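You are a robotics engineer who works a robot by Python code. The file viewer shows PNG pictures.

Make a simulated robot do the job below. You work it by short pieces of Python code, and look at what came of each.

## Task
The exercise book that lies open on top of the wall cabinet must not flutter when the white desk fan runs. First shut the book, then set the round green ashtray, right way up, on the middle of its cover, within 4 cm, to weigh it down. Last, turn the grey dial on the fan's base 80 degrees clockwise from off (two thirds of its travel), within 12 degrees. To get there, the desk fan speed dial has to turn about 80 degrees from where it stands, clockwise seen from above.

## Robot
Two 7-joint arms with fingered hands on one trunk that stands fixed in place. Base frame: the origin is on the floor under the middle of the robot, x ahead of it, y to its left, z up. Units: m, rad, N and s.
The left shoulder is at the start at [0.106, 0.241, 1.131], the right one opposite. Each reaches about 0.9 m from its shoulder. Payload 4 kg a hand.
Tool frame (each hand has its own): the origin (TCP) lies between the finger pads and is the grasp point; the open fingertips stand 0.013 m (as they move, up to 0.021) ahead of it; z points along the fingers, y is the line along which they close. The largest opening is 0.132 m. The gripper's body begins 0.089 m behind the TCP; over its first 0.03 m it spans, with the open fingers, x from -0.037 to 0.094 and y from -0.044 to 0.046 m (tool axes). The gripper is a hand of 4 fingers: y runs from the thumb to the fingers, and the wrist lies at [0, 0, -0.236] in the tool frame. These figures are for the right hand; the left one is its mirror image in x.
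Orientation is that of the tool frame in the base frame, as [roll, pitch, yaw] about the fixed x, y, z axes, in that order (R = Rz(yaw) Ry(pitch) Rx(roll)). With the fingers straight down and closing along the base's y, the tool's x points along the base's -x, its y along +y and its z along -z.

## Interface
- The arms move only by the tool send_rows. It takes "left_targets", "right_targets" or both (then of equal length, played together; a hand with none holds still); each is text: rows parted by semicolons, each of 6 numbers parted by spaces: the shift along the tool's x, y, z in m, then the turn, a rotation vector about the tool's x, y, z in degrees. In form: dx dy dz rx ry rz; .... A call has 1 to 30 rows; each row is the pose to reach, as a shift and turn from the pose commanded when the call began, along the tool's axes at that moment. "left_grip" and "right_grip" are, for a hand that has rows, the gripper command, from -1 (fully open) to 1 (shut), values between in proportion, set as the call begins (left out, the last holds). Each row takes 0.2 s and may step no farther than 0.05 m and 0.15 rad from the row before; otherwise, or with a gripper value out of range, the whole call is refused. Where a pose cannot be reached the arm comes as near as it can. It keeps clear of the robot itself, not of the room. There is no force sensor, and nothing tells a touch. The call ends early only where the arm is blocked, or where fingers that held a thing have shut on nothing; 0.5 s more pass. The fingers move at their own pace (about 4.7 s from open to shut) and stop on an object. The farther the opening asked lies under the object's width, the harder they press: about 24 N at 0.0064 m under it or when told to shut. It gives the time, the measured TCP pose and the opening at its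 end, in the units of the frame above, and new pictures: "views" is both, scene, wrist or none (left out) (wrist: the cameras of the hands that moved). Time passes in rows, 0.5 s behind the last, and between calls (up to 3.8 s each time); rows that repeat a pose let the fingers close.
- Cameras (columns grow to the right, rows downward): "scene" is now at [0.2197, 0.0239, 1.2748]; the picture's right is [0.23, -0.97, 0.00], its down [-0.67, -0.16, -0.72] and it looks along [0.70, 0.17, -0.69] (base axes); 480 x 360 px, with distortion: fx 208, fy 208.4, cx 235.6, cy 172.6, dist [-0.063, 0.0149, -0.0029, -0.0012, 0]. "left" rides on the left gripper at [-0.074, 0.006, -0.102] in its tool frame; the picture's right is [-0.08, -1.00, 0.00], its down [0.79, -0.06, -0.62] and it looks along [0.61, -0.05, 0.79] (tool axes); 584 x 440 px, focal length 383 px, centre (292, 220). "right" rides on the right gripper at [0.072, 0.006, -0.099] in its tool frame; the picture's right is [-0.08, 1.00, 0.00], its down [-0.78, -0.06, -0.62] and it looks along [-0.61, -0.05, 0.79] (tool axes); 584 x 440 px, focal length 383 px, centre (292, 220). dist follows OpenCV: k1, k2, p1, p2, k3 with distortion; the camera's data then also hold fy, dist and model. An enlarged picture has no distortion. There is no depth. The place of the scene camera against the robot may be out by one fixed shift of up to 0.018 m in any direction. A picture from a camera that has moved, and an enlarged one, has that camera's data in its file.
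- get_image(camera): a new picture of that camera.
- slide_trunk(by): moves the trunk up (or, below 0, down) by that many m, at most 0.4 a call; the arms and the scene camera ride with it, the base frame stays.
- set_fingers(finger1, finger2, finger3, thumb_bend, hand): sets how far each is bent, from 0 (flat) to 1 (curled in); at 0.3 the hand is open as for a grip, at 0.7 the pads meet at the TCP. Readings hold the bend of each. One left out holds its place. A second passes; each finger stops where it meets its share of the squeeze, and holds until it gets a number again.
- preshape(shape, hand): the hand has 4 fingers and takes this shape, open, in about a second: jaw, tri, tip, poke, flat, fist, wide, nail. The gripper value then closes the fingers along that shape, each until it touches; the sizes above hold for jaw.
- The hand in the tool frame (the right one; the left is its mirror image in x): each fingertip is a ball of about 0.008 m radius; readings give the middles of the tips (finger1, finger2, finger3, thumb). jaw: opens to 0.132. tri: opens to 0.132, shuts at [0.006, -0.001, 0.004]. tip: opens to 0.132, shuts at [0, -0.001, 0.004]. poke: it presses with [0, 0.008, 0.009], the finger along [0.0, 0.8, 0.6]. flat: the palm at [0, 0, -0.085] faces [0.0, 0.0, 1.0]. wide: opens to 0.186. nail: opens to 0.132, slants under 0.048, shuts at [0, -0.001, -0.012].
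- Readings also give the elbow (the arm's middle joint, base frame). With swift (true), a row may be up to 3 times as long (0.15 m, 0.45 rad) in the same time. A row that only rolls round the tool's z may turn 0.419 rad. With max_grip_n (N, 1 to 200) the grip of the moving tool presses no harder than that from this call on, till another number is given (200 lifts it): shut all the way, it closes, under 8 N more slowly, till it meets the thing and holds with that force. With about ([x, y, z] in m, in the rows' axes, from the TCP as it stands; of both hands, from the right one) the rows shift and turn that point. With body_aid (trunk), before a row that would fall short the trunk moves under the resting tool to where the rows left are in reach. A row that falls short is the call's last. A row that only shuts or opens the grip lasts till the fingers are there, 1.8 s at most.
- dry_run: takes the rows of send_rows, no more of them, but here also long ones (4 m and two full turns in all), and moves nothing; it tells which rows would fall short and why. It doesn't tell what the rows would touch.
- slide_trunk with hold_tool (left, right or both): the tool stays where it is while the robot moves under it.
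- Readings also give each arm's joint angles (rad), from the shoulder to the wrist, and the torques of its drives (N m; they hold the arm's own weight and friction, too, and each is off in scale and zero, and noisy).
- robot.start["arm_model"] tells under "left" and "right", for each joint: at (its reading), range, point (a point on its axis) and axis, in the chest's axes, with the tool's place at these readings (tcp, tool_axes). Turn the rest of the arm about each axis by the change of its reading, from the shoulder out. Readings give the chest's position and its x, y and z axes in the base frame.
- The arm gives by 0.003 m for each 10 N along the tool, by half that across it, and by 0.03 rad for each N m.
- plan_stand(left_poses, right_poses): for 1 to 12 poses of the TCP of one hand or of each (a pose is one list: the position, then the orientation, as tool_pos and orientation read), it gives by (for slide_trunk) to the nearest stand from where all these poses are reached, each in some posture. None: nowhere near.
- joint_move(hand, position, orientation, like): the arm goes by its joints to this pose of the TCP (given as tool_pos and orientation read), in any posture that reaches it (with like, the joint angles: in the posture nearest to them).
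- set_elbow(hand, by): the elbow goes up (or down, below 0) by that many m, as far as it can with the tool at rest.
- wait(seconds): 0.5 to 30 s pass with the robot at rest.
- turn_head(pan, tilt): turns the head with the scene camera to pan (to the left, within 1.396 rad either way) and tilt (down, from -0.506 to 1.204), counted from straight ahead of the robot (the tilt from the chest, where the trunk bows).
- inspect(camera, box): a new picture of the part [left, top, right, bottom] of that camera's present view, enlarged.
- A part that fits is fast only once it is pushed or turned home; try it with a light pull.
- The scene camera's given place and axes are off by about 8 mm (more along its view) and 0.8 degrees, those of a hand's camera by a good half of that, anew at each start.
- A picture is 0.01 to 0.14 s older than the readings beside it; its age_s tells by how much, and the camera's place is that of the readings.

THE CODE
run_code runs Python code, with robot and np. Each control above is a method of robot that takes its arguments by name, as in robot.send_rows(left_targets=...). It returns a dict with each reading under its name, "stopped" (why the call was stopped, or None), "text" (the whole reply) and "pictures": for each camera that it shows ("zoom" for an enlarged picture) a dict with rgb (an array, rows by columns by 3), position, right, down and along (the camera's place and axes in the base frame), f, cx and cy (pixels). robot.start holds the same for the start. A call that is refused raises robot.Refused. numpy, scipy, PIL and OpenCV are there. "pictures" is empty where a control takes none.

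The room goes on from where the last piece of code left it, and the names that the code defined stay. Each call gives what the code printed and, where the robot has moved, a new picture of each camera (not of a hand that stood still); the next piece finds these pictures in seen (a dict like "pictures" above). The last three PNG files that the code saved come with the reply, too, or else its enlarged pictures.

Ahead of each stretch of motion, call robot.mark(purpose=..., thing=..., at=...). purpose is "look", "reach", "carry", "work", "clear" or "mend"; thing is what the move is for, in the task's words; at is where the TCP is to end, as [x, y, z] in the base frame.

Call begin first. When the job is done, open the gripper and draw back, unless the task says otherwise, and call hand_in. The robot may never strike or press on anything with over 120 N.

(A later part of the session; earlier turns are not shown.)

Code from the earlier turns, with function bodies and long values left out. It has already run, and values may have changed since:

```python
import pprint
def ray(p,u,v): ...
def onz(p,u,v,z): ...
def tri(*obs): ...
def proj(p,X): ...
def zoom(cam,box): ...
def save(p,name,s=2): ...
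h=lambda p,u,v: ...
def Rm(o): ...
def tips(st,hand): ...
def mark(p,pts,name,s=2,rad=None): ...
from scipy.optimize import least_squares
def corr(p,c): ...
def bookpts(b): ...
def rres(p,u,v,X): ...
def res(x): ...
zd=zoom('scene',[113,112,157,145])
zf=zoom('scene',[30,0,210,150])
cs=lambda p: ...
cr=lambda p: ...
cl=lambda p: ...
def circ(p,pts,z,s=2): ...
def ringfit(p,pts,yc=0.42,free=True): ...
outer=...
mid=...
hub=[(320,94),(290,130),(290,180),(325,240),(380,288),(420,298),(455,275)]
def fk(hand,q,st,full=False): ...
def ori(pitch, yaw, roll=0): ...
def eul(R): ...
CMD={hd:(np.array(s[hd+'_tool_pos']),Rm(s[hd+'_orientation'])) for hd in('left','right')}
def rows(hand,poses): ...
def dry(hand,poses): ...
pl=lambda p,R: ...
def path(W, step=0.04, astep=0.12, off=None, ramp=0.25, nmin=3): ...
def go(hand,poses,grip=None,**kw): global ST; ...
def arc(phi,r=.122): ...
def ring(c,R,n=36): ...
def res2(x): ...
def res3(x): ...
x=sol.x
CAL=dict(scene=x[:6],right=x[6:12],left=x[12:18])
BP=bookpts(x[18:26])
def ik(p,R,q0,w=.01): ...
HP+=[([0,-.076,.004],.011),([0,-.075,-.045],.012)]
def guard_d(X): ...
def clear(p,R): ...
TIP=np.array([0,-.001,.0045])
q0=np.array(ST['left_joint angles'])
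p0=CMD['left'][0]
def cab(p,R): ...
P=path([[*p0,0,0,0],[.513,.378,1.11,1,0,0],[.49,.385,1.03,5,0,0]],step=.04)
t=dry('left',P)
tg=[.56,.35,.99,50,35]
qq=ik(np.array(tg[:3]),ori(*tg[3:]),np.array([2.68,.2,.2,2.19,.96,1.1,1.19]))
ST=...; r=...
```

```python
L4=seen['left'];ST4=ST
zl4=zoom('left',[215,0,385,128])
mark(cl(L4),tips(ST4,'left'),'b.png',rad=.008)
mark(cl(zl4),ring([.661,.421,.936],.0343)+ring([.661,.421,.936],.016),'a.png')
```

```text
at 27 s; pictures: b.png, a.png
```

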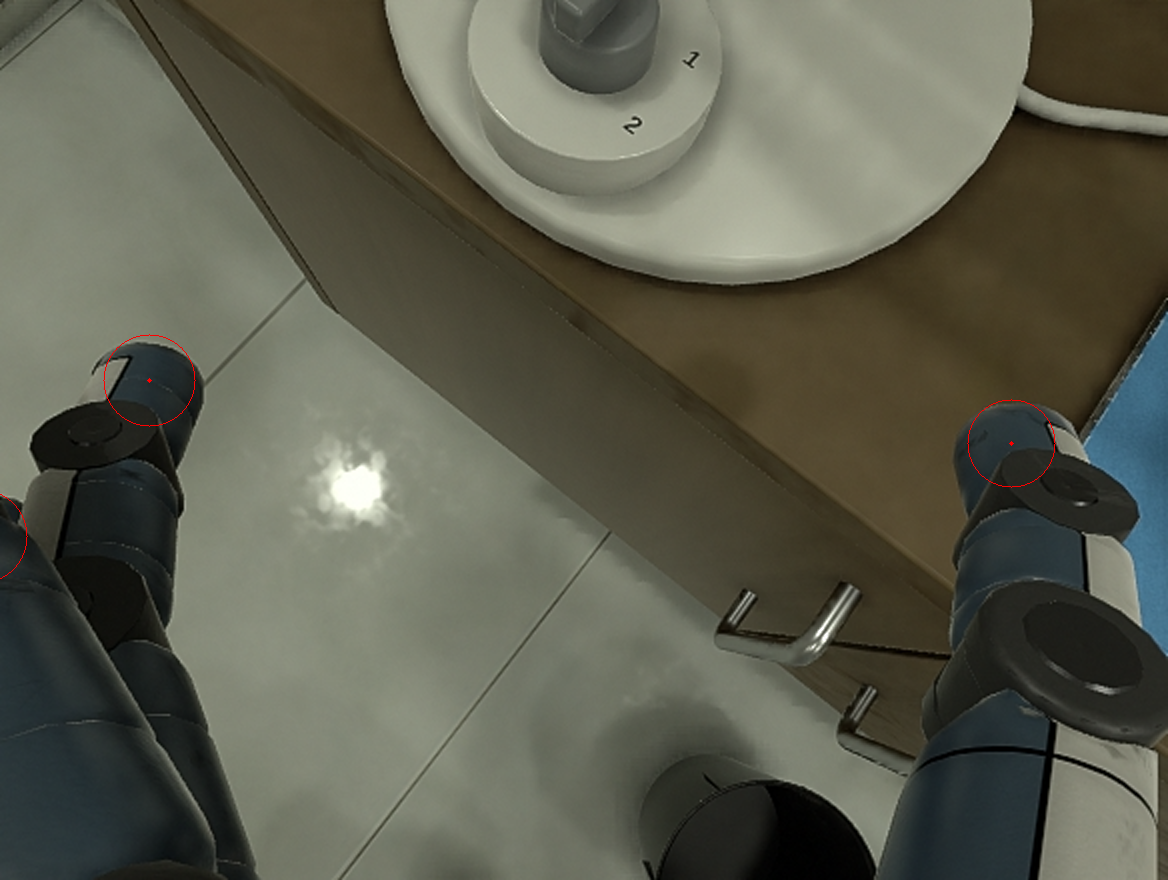

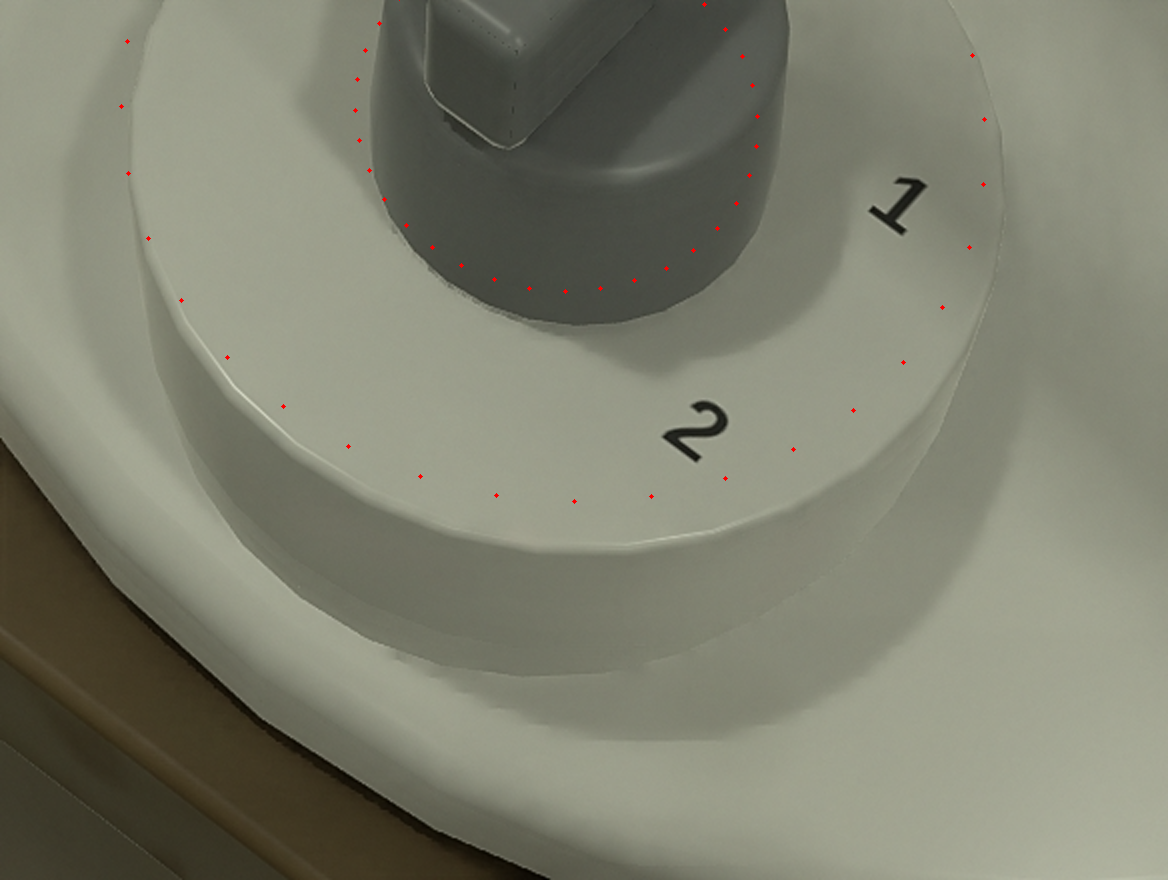

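```python
print(tri(h(cs(zd),666,334),h(cl(zl4),900,203)),tri(h(cs(zd),560,437),h(cl(zl4),697,429)),tri(h(cs(zd),367,262),h(cl(zl4),519,48)),tri(h(cs(zd),387,320),h(cl(zl4),510,147)))
dial=np.array([.659,.419,.948])
R45=ori(65,45);pre=dial-R45@[0,0,.045]+[0,0,.003]
P=path([[*CMD['left'][0],50,35,0],[.597,.365,.981,60,42,0],[*pre,65,45,0]],step=.02,astep=.08,ramp=.3)
tail=[(dial-ori(65,y)@TIP,ori(65,y)) for y in(45,35,25,15,5,-5,-15,-25,-35,-45)]
t=dry('left',P+tail);print(len(P),t,min(clear(*a) for a in P),min(cab(*a) for a in P))
if 'every row' in t:
    robot.mark(purpose='reach',thing="grey dial on the fan's base",at=[float(v) for v in P[-1][0]])
    r=go('left',P,grip=.15)
```

```text
(array([0.6689, 0.3941, 0.9401]), [0.0002, 0.0002]) (array([0.6432, 0.3944, 0.9398]), [0.0003, 0.0003]) (array([0.643 , 0.4134, 0.9639]), [0.0004, 0.0004]) (array([0.6419, 0.4129, 0.956 ]), [0.0005, 0.0005])
7 every row is in reach
left fingertips at the last pose, as now bent (base frame): [[0.728, 0.494, 0.975], [0.712, 0.472, 0.948], [0.714, 0.508, 0.934], [0.606, 0.366, 0.948]] 0.050452251282360513 0.0055102586008073245
t 29.0 stopped None pos [0.6319 0.3895 0.969 ] err [ 0.0017 -0.0007 -0.001 ] 0.0032 open 0.0549 q [2.606, 0.176, 0.126, 2.107, 0.904, 1.096, 1.171] elbow [0.3551, 0.2944, 1.3558] chest [0.0862, 0.0002, 1.1356]
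at 29 s; pictures: scene, left
```

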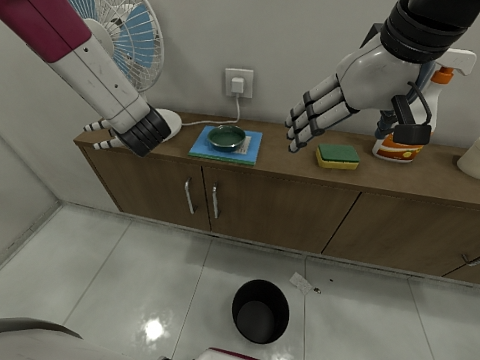

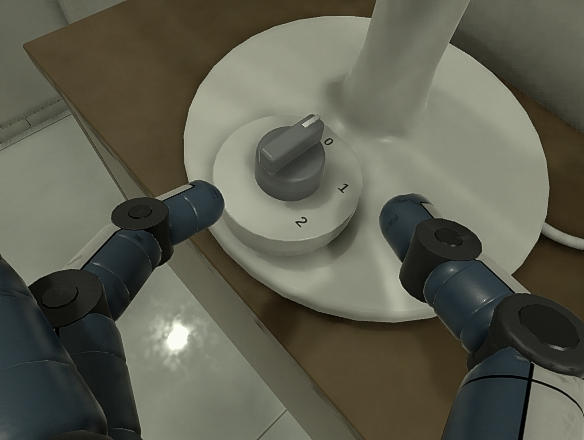

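```python
L5=seen['left'];ST5=ST
zl5=zoom('left',[175,95,405,268])
print(ST5['left_fingertips'],L5['position'],zl5['position'])
mark(cl(L5),tips(ST5,'left'),'b.png',rad=.008)
save(zl5,'a.png')
```

```text
[[-0.0226, 0.1023, -0.0131], [0.0, 0.0317, 0.0042], [0.0239, 0.1026, -0.0135], [-0.0001, -0.0383, 0.0046]] [0.5845 0.3504 1.0782] [0.5845 0.3504 1.0782]
at 29 s; pictures: b.png, a.png
```

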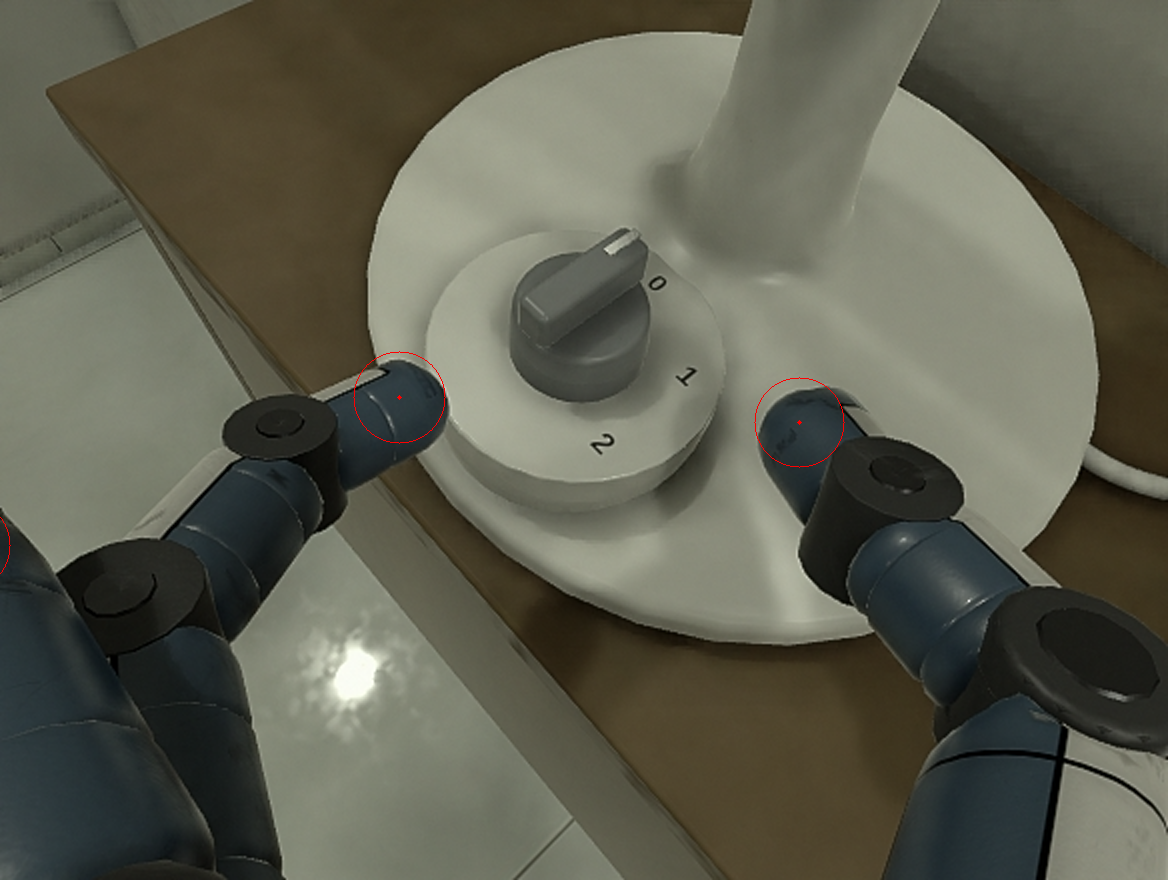

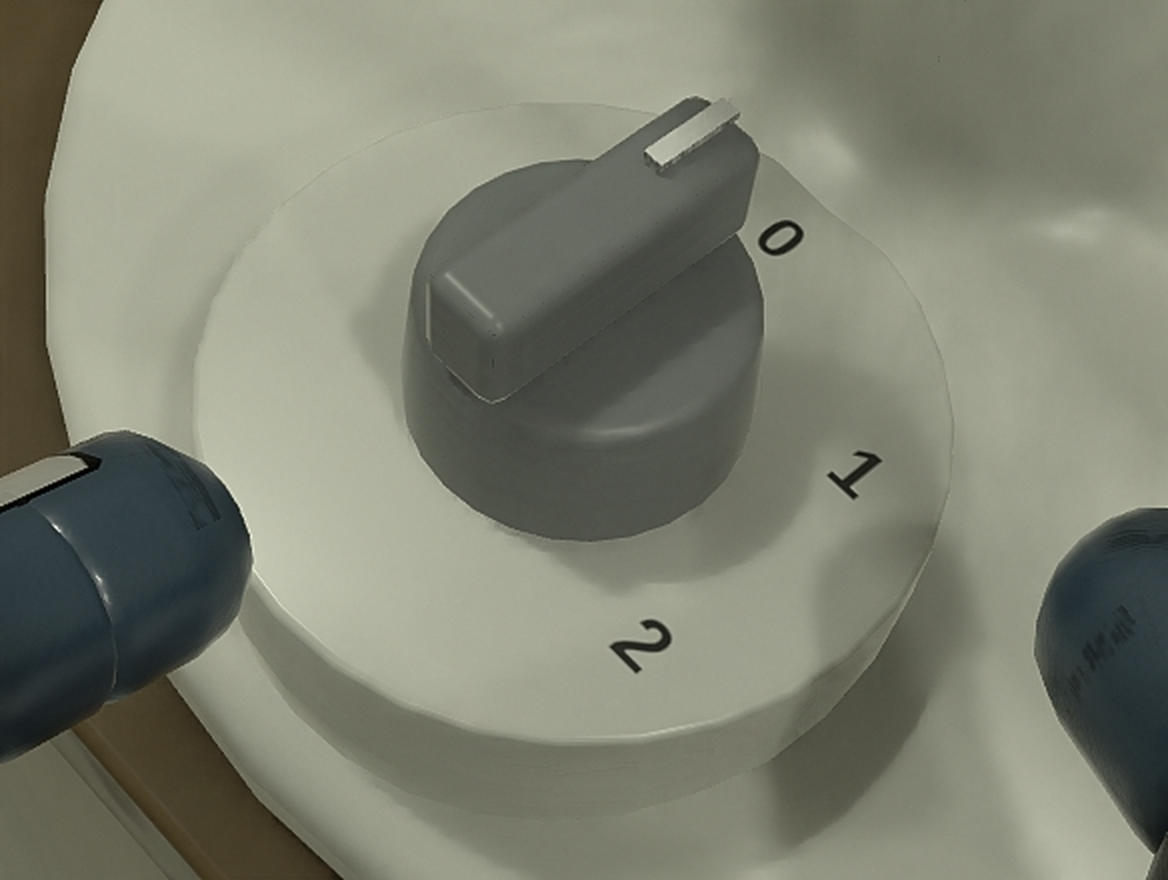

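```python
T4=tips(ST4,'left');T5=tips(ST5,'left')
knownL=[(L5,402,403,T5[1]),(L5,806,433,T5[3]),(L4,151,387,T4[1]),(L4,1010,451,T4[3])]
PT={'0':[('scene',zd,572,264),('left',zl5,781,238)],'1':[('scene',zd,666,334),('left',zl4,900,203),('left',zl5,857,472)],'2':[('scene',zd,560,437),('left',zl4,697,429),('left',zl5,642,644)],
'rt':[('scene',zd,367,262),('left',zl4,519,48),('left',zl5,497,329)],'rb':[('scene',zd,387,320),('left',zl4,510,147),('left',zl5,493,402)],'c1':[('scene',zf,270,668),('left',L5,47,91)],'m':[('scene',zd,423,163),('left',zl5,654,157)]}
names=list(PT)
X0=[tri(*[h(corr(p,CAL[c]),u,v) for c,p,u,v in PT[n]])[0] for n in names]
def res4(y):
    r=list(res3(y[:30]));C=dict(scene=y[:6],right=y[6:12],left=y[12:18])
    for p,u,v,X in knownL: r+=list(rres(corr(p,C['left']),u,v,X)/.001)
    for i,n in enumerate(names):
        for c,p,u,v in PT[n]: r+=list(rres(corr(p,C[c]),u,v,y[30+3*i:33+3*i])/.001)
    i=names.index('c1');r+=[(y[32+3*i]-.901)/.0015,(y[30+3*i]-.609)/.002]
    return np.array(r)
so=least_squares(res4,np.r_[x,np.ravel(X0)]);y=so.x
CAL=dict(scene=y[:6],right=y[6:12],left=y[12:18]);print(CAL,y[18:30],so.cost)
PX=dict(zip(names,y[30:].reshape(-1,3)));pprint.pprint(PX)
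zp=np.mean([PX[k][2] for k in '012'])
kb5=[(403,385),(420,455),(470,508),(530,535),(590,541),(660,525),(720,480),(748,420)]
kb4=[(372,150),(400,235),(470,295),(580,325),(670,308),(745,250),(773,165)]
pd5=[(194,400),(225,275),(330,165),(470,108),(590,104),(880,250),(953,420),(915,580),(770,700),(600,743),(420,710),(290,620)]
print(zp,circ(cl(zl5),kb5,zp),circ(cl(zl4),kb4,zp),circ(cl(zl5),pd5,zp))
kt5=[(590,160),(520,165),(455,205),(415,265),(412,320),(520,425),(600,440),(690,415),(750,360),(763,300),(745,245)]
for dz in(.012,.014,.016): print(dz,circ(cl(zl5),kt5,zp+dz))
a,b=onz(cl(zl5),445/2,269/2,PX['rt'][2]),onz(cl(zl5),688/2,97/2,PX['rt'][2]);print('ridge',np.rad2deg(np.arctan2(*(b-a)[1::-1])))
c0=circ(cl(zl5),kb5,zp)[:2]
print([np.rad2deg(np.arctan2(*(PX[k][:2]-c0)[::-1])) for k in '012'])
base5=[(367,280),(400,170),(520,65),(690,31),(910,92),(1040,200),(1099,380),(1070,490)]
for z in(.908,.912,.916): print(z,circ(cl(L5),base5,z))
for n,q in(('outer',outer),('mid',mid),('hub',hub)): print(n,ringfit(cs(zf),q,yc=c0[1],free=False))
```

```text
{'scene': array([ 0.0069,  0.0078,  0.0097, -0.0048,  0.0089,  0.0043]), 'right': array([ 0.0024,  0.0009, -0.0167, -0.0047, -0.004 , -0.0076]), 'left': array([-0.0002, -0.0036, -0.0049,  0.0006,  0.0022, -0.0025])} [ 0.618   0.0579  0.9064  0.0002  0.1822  0.1513  0.1466 -0.0032  0.7454
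 -0.0152  0.9282  0.0538] 17.332286695698933
{'0': array([0.684 , 0.4173, 0.9392]),
 '1': array([0.6711, 0.3953, 0.9387]),
 '2': array([0.645 , 0.3955, 0.9386]),
 'c1': array([0.611 , 0.6189, 0.9008]),
 'm': array([0.6633, 0.4168, 0.9666]),
 'rb': array([0.6441, 0.4143, 0.9545]),
 'rt': array([0.6453, 0.415 , 0.9624])}
0.9388595383015588 [0.6579 0.4173 0.0155 0.0001] [0.6582 0.4181 0.0157 0.0001] [0.6577 0.417  0.0339 0.0002]
0.012 [0.6593 0.4184 0.0147 0.0002]
0.014 [0.6582 0.4174 0.0145 0.0002]
0.016 [0.657  0.4164 0.0143 0.0002]
ridge 0.8734605467983529
[np.float64(0.013633654802978032), np.float64(-59.205572919440144), np.float64(-120.71573836194439)]
0.908 [0.7282 0.4199 0.1074 0.0004]
0.912 [0.7249 0.4184 0.105  0.0004]
0.916 [0.7217 0.4168 0.1025 0.0004]
outer (array([0.6851, 1.1657, 0.1313, 0.    , 0.    ]), np.float64(0.0008334909626744769))
mid (array([0.6464, 1.167 , 0.0844, 0.    , 0.    ]), np.float64(0.001979269348054954))
hub (array([0.642 , 1.1657, 0.0393, 0.    , 0.    ]), np.float64(0.0007123331079568944))
at 29 s; pictures: none, as the robot has not moved
```

```python
dial=np.array([.658,.4175,.9497]);TIP=np.array([0,-.002,.0044])
p0=CMD['left'][0]+R45@TIP
P=path([[*p0,65,45,0],[*(dial+[-.006,-.006,.008]),65,45,0],[*dial,65,45,0]],step=.014,off=TIP,ramp=.3)
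print(len(P),min(clear(*a) for a in P))
robot.mark(purpose='reach',thing="grey dial on the fan's base",at=[float(v) for v in P[-1][0]])
r=go('left',P,views='wrist')
T=tips(r,'left');print(T,(T[1]+T[3])/2)
z=zoom('left',[160,100,440,310]);mark(cl(z),list(T)+[(T[1]+T[3])/2,dial]+ring([.658,.4175,.939],.0155),'a.png')
```

```text
5 0.027545296992366023
t 30.4 stopped None pos [0.6534 0.4175 0.9518] err [-0.0004  0.0014  0.0002] 0.0032 open 0.0565 q [2.539, 0.22, 0.084, 2.012, 0.841, 1.054, 1.157] elbow [0.37, 0.3133, 1.3392] chest [0.0862, 0.0002, 1.1356]
[[0.5802 0.4895 0.9774]
 [0.6305 0.4457 0.9499]
 [0.5665 0.476  0.9364]
 [0.6825 0.3926 0.9495]] [0.6565 0.4191 0.9497]
at 30 s; pictures: scene, left, a.png
```

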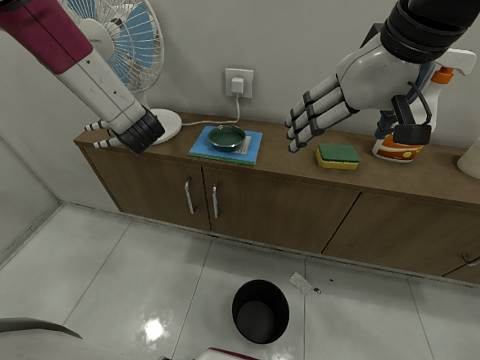

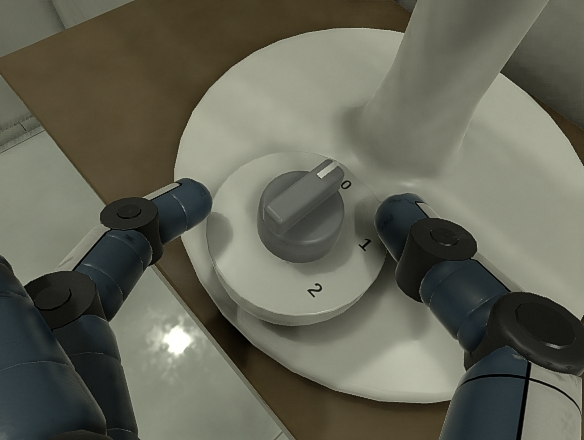

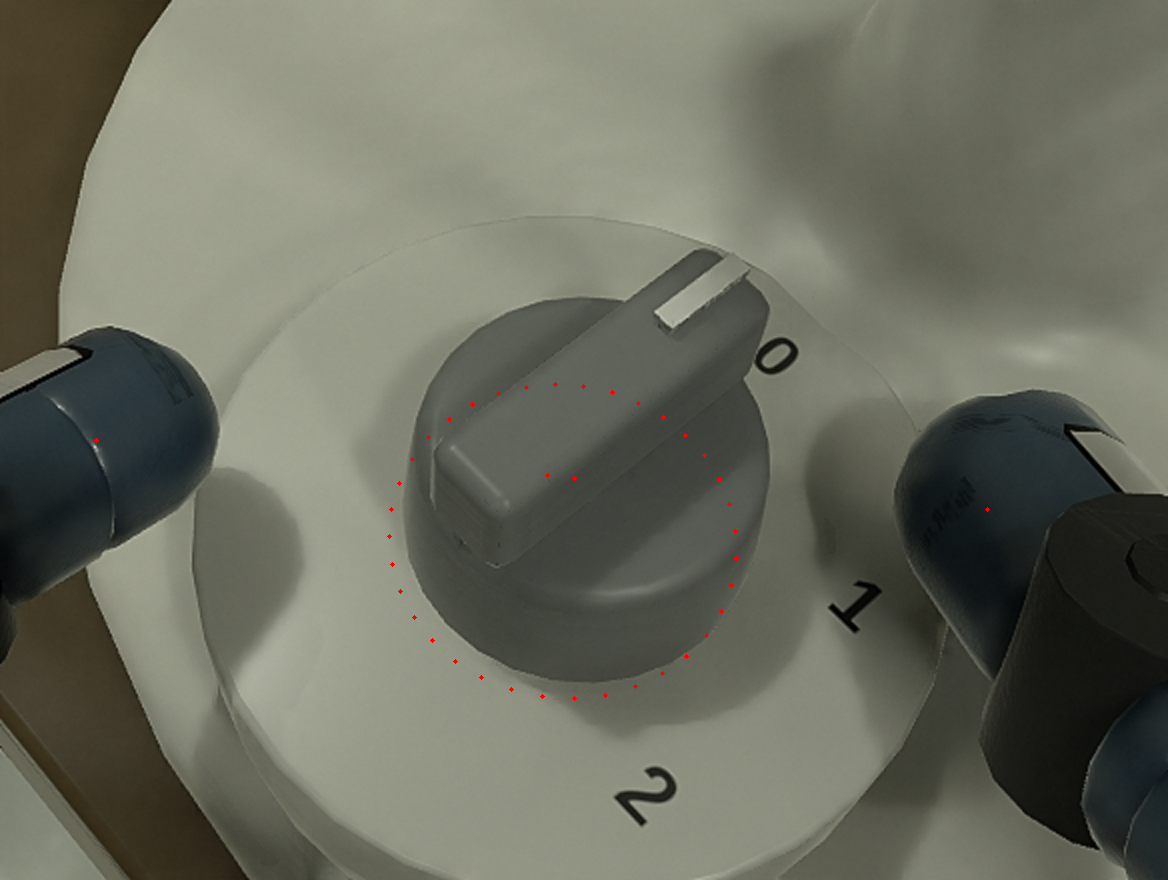

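```python
zl6=z;ST6=ST
kb6=[(405,530),(420,595),(475,650),(540,678),(590,682),(665,665),(725,620),(752,560)]
pd6=[(192,550),(225,410),(330,285),(480,222),(580,216),(800,305),(915,430),(900,745),(790,850),(240,720)]
for zz in(.936,.939,.942):
    M=[onz(cl(zl6),u/2,v/2,zz) for u,v in((776,356),(857,603),(648,793))]
    print(zz,circ(cl(zl6),kb6,zz),circ(cl(zl6),pd6,zz),np.linalg.norm(M[0]-M[2]),np.linalg.norm(PX['0']-PX['2']))
for st,p in((ST4,zl4),(ST5,zl5),(ST6,zl6)):
    print(Rm(st['left_orientation']).T@(p['position']-st['left_tool_pos']))
print(zl6['position'],r['pictures']['left']['position'])
```

```text
0.936 [0.6614 0.4187 0.0162 0.0001] [0.6605 0.4184 0.0346 0.0003] 0.046230375899274666 0.044744785288859314
0.939 [0.6602 0.4178 0.0159 0.0001] [0.6593 0.4175 0.0338 0.0003] 0.04517081759276083 0.044744785288859314
0.942 [0.659  0.4169 0.0155 0.0001] [0.6581 0.4166 0.033  0.0003] 0.04411125928624702 0.044744785288859314
[-0.0733  0.0059 -0.1012]
[-0.073   0.0062 -0.1017]
[-0.0734  0.0043 -0.1005]
[0.6082 0.378  1.0609] [0.6082 0.378  1.0609]
at 30 s; pictures: none, as the robot has not moved
```

```python
r=go('left',[CMD['left']],grip=1,max_grip_n=20,views='wrist')
print(r['left_fingertips'],r['left_bend'])
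T=tips(r,'left');print(T,(T[1]+T[3])/2)
zl7=zoom('left',[160,100,440,310]);mark(cl(zl7),list(T)+[(T[1]+T[3])/2],'a.png')
```

```text
t 32.6 stopped None pos [0.6537 0.4172 0.952 ] err [-0.0001  0.0011  0.0004] 0.0032 open 0.0244 q [2.541, 0.22, 0.084, 2.011, 0.841, 1.052, 1.157] elbow [0.37, 0.3133, 1.3392] chest [0.0864, 0.0002, 1.1356]
[[-0.0231, 0.0901, -0.0024], [0.0003, 0.0172, 0.0052], [0.023, 0.0904, -0.0023], [0.0005, -0.0231, 0.0036]] [0.14, 0.65, 0.14, 0.61]
[[0.5954 0.4862 0.9742]
 [0.6448 0.4326 0.9496]
 [0.5814 0.4728 0.9324]
 [0.6722 0.403  0.95  ]] [0.6585 0.4178 0.9498]
at 33 s; pictures: scene, left, a.png
```

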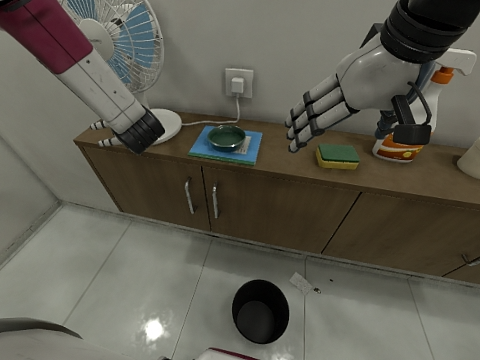

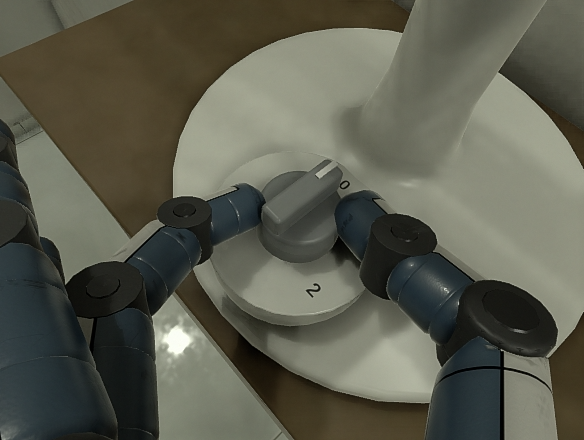

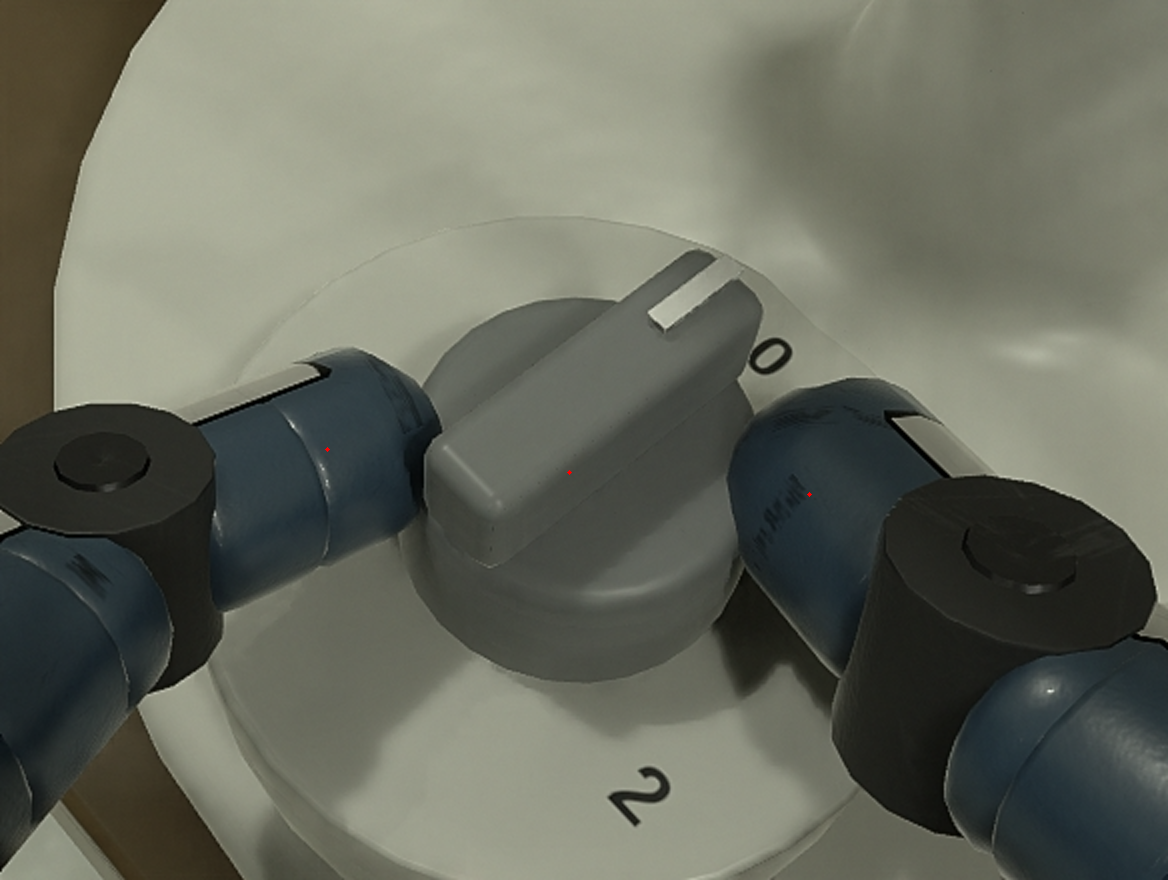

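```python
PV=np.array([0,-.003,.0044]);c=CMD['left'][0]+CMD['left'][1]@PV;print(c)
P=path([[*c,65,45,0],[.6586,.4175,c[2],65,-35,0]],astep=.115,off=PV,ramp=.2)
t=dry('left',P);print(len(P),t,min(clear(*a) for a in P))
if 'every row' in t:
    robot.mark(purpose='work',thing="grey dial on the fan's base",at=[float(v) for v in P[-1][0]])
    r=go('left',P,views='both')
    T=tips(r,'left');print(T,(T[1]+T[3])/2)
    zl8=zoom('left',[160,100,440,310]);mark(cl(zl8),[PX[k] for k in '012'],'a.png')
    zs8=zoom('scene',[105,105,169,153]);mark(cs(zs8),[PX[k] for k in '012'],'b.png')
```

```text
[0.6587 0.4168 0.9497]
16 every row is in reach
left fingertips at the last pose, as now bent (base frame): [[0.715, 0.491, 0.973], [0.671, 0.434, 0.949], [0.699, 0.503, 0.932], [0.646, 0.402, 0.95]] 0.023888379894907306
t 36.4 stopped None pos [0.6568 0.4233 0.9507] err [-0.0003  0.0011 -0.0009] 0.0041 open 0.0258 q [2.162, 1.445, 0.932, 1.672, -0.45, -0.408, 0.325] elbow [0.1762, 0.5798, 1.1392] chest [0.0867, 0.0011, 1.133]
[[0.7118 0.4782 0.9708]
 [0.6719 0.4369 0.9484]
 [0.6965 0.4906 0.9279]
 [0.6468 0.4041 0.9495]] [0.6593 0.4205 0.949 ]
at 37 s; pictures: scene, left, a.png, b.png
```

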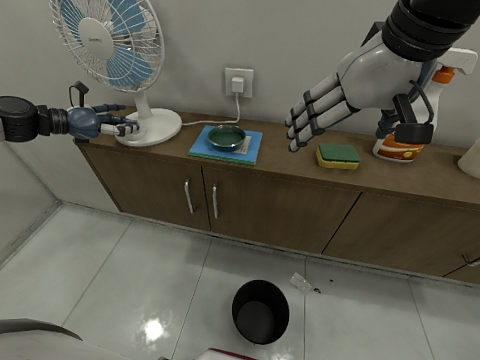

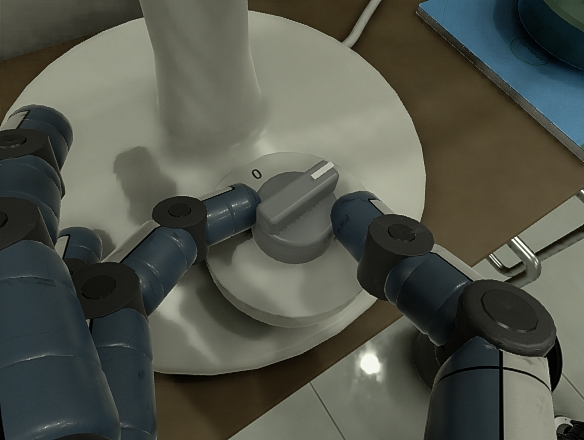

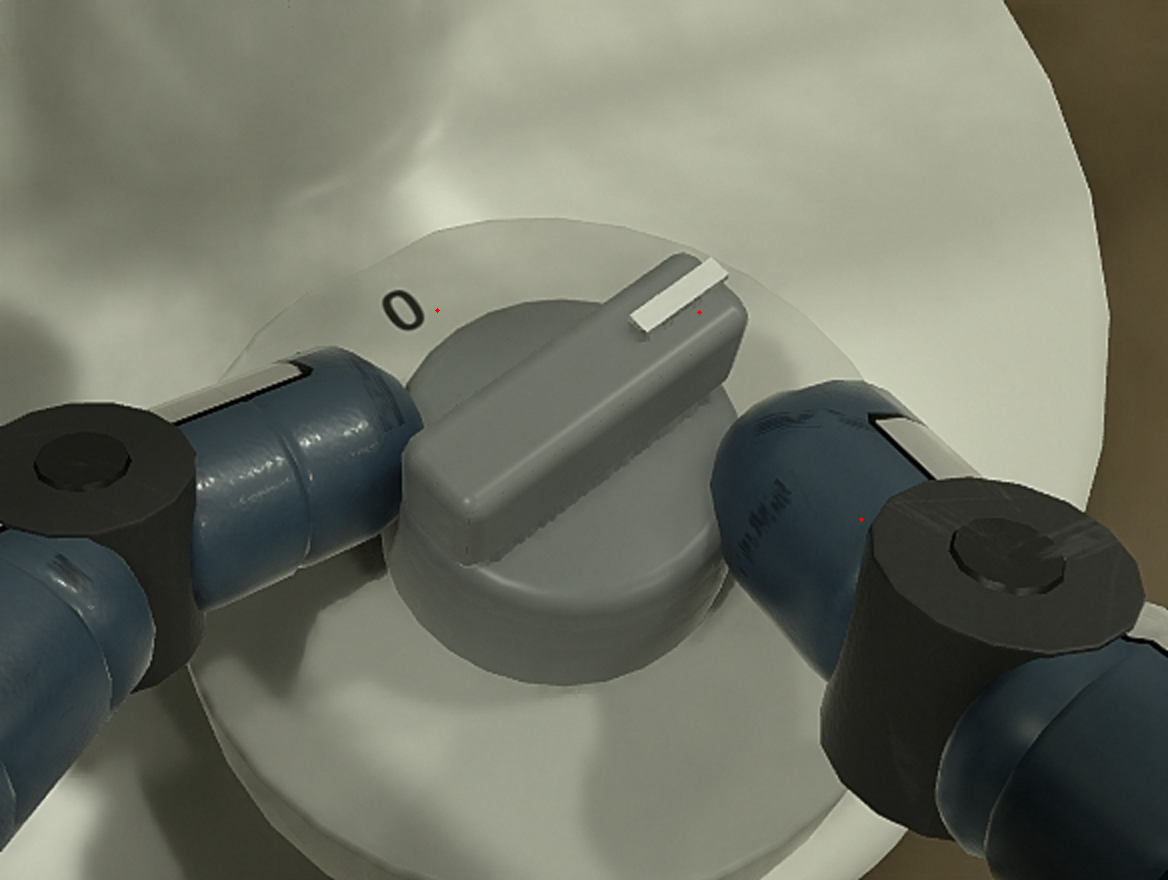

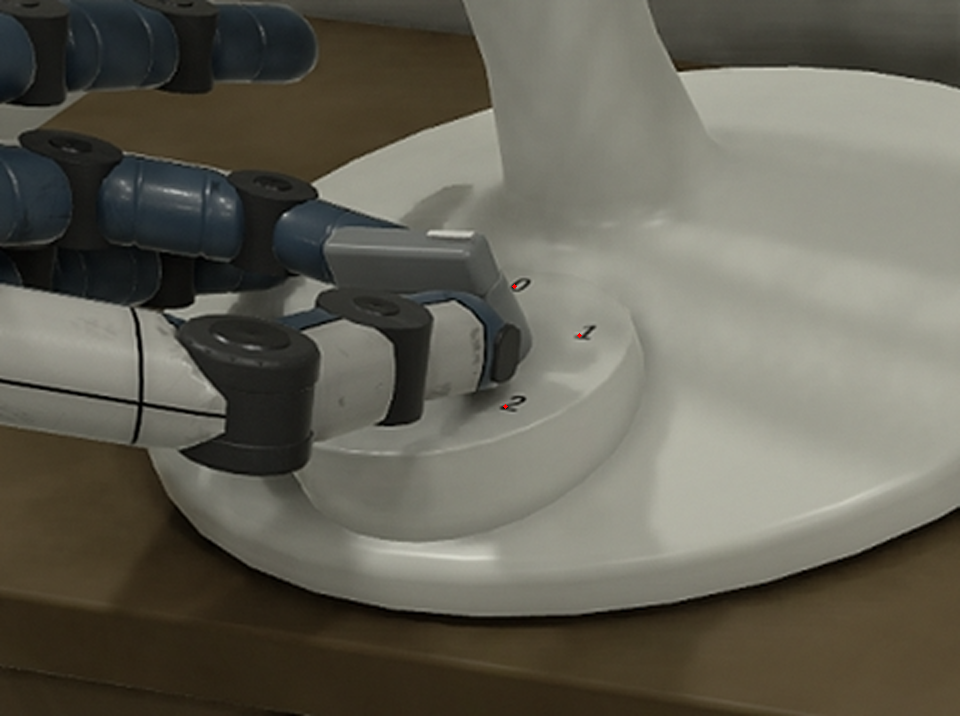

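```python
def ang(p,a,b,z=.9624):
    a,b=onz(p,a[0]/2,a[1]/2,z),onz(p,b[0]/2,b[1]/2,z);return np.rad2deg(np.arctan2(*(b-a)[1::-1]))
a0=ang(cl(zl7),(440,434),(690,251));a1=ang(cl(zl8),(418,431),(676,254));print(a0,a1,ang(cs(zs8),(335,250),(468,254)))
if abs(a1-a0+80)<5:
    p,R=CMD['left']
    P=path([[*p,65,-35,0],[*(p+[-.02,.014,.016]),65,-35,0],[.58,.465,.985,65,-32,0],[.52,.48,1.0,63,-25,0]],step=.03,ramp=.3)
    t=dry('left',P);print(len(P),t,min(clear(*a) for a in P))
    robot.mark(purpose='clear',thing="grey dial on the fan's base",at=[float(v) for v in P[-1][0]])
    r=go('left',[(p,R)],grip=.15)
    print(r['left_fingertips'])
    if 'every row' in t and r['left_opening']>.042:
        r=go('left',P,views='both')
```

```text
-0.8714031439548736 -82.64332326966786 -79.99514676312654
8 every row is in reach
left fingertips at the last pose, as now bent (base frame): [[0.565, 0.544, 1.019], [0.532, 0.495, 0.998], [0.547, 0.554, 0.978], [0.513, 0.459, 0.999]] 0.026994942567890538
t 41.0 stopped None pos [0.6569 0.4218 0.9517] err [-0.0002 -0.0004  0.0001] 0.0029 open 0.057 q [2.161, 1.443, 0.934, 1.67, -0.445, -0.41, 0.321] elbow [0.1813, 0.5813, 1.137] chest [0.0867, 0.0008, 1.133]
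[[-0.0228, 0.1017, -0.0114], [-0.0001, 0.037, 0.0042], [0.0226, 0.099, -0.0096], [-0.0004, -0.0373, 0.003]]
t 43.2 stopped None pos [0.5194 0.4807 0.9997] err [-0.0006  0.0007 -0.0003] 0.0038 open 0.0562 q [2.129, 1.958, 1.271, 2.04, -1.152, -0.634, 0.974] elbow [0.0108, 0.5707, 1.0872] chest [0.0864, -0.0002, 1.1341]
at 43 s; pictures: scene, left
```

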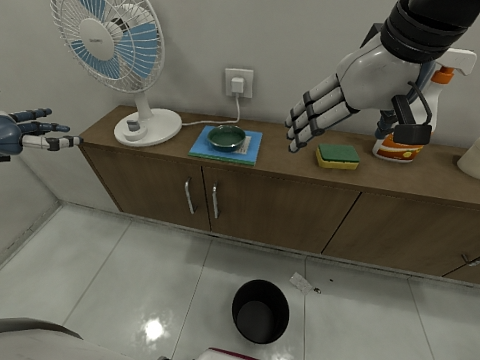

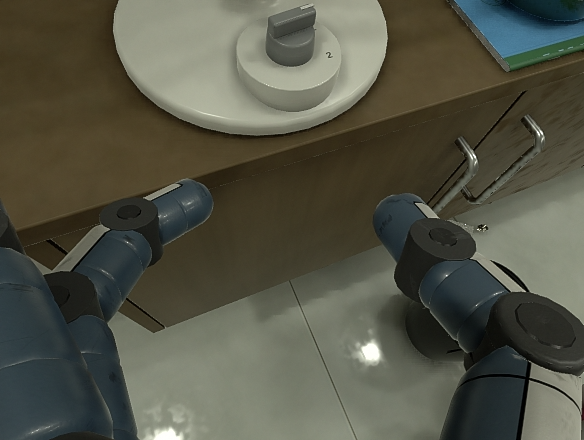

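```python
zd9=zoom('scene',[113,112,157,145]);zl9=zoom('left',[220,0,360,105]);zs9=zoom('scene',[40,0,280,180])
mark(cs(zd9),[PX[k] for k in '012'],'a.png');save(zl9,'b.png');mark(cs(zs9),ring([.693,.149,.934],.0538,12)+[BP[k] for k in('fl','fr','sl','sr')],'c.png')
```

```text
at 46 s; pictures: a.png, b.png, c.png
```

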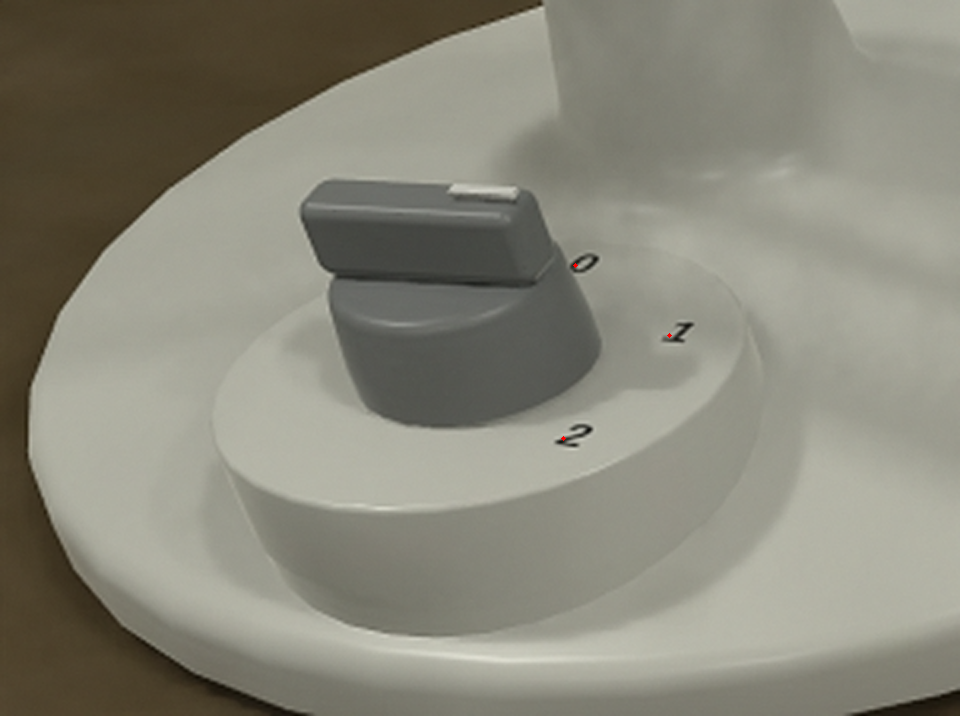

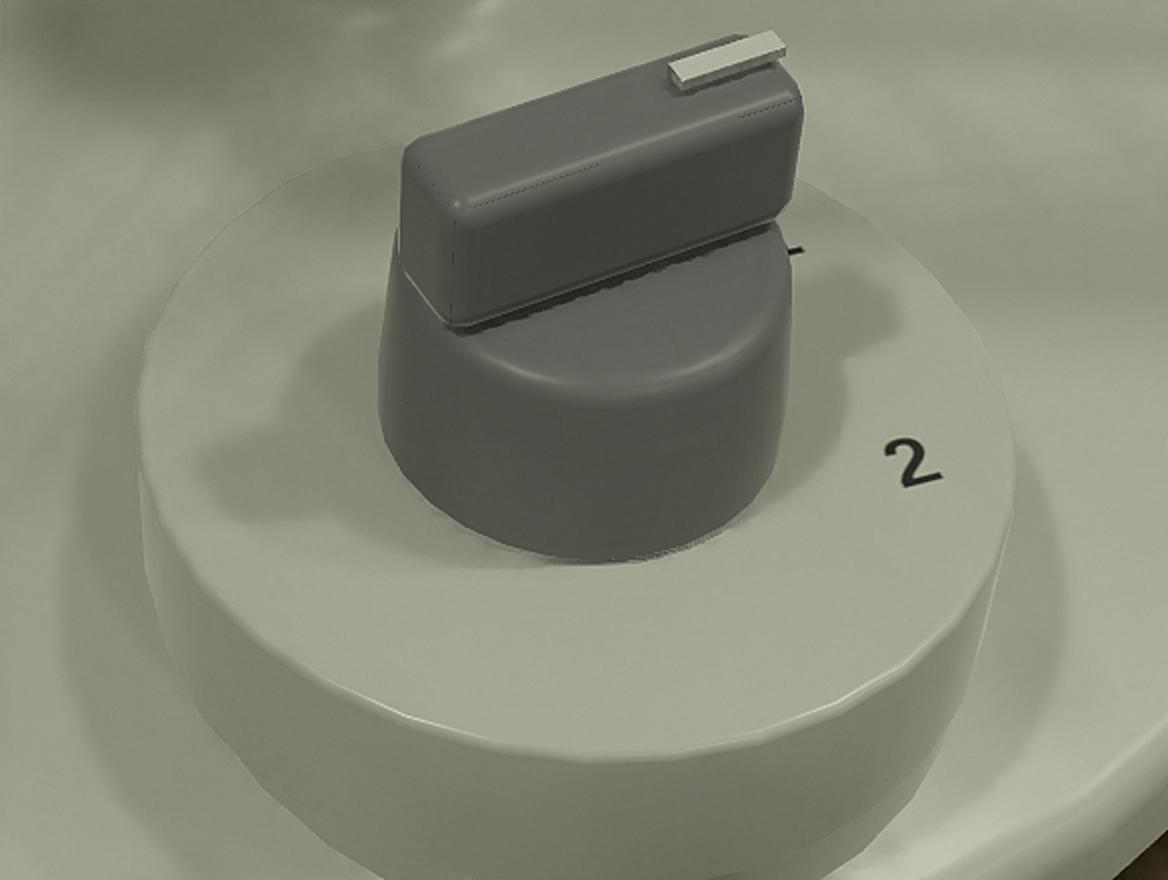

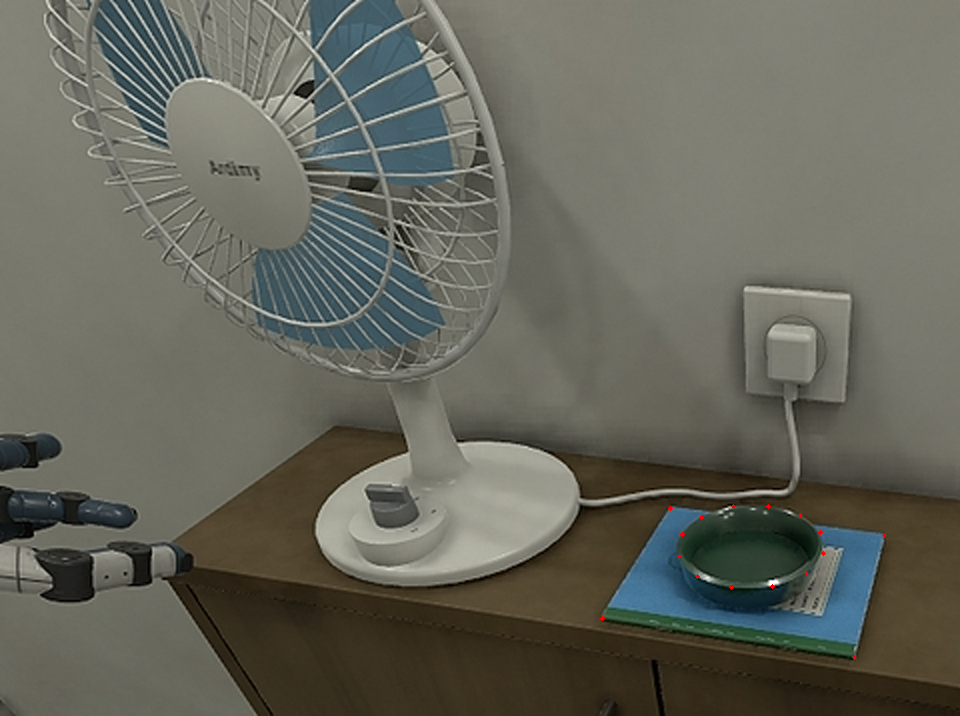

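```python
print(ang(cs(zd9),(335,276),(530,283),.954),ang(cl(zl9),(420,138),(728,36)),ang(cl(zl9),(465,325),(770,221),.954))
```

```text
-80.55718771261523 -82.52338754947934 -83.12798427571352
at 46 s; pictures: none, as the robot has not moved
```

Request:
hand_in()

```text
Handed in.
```

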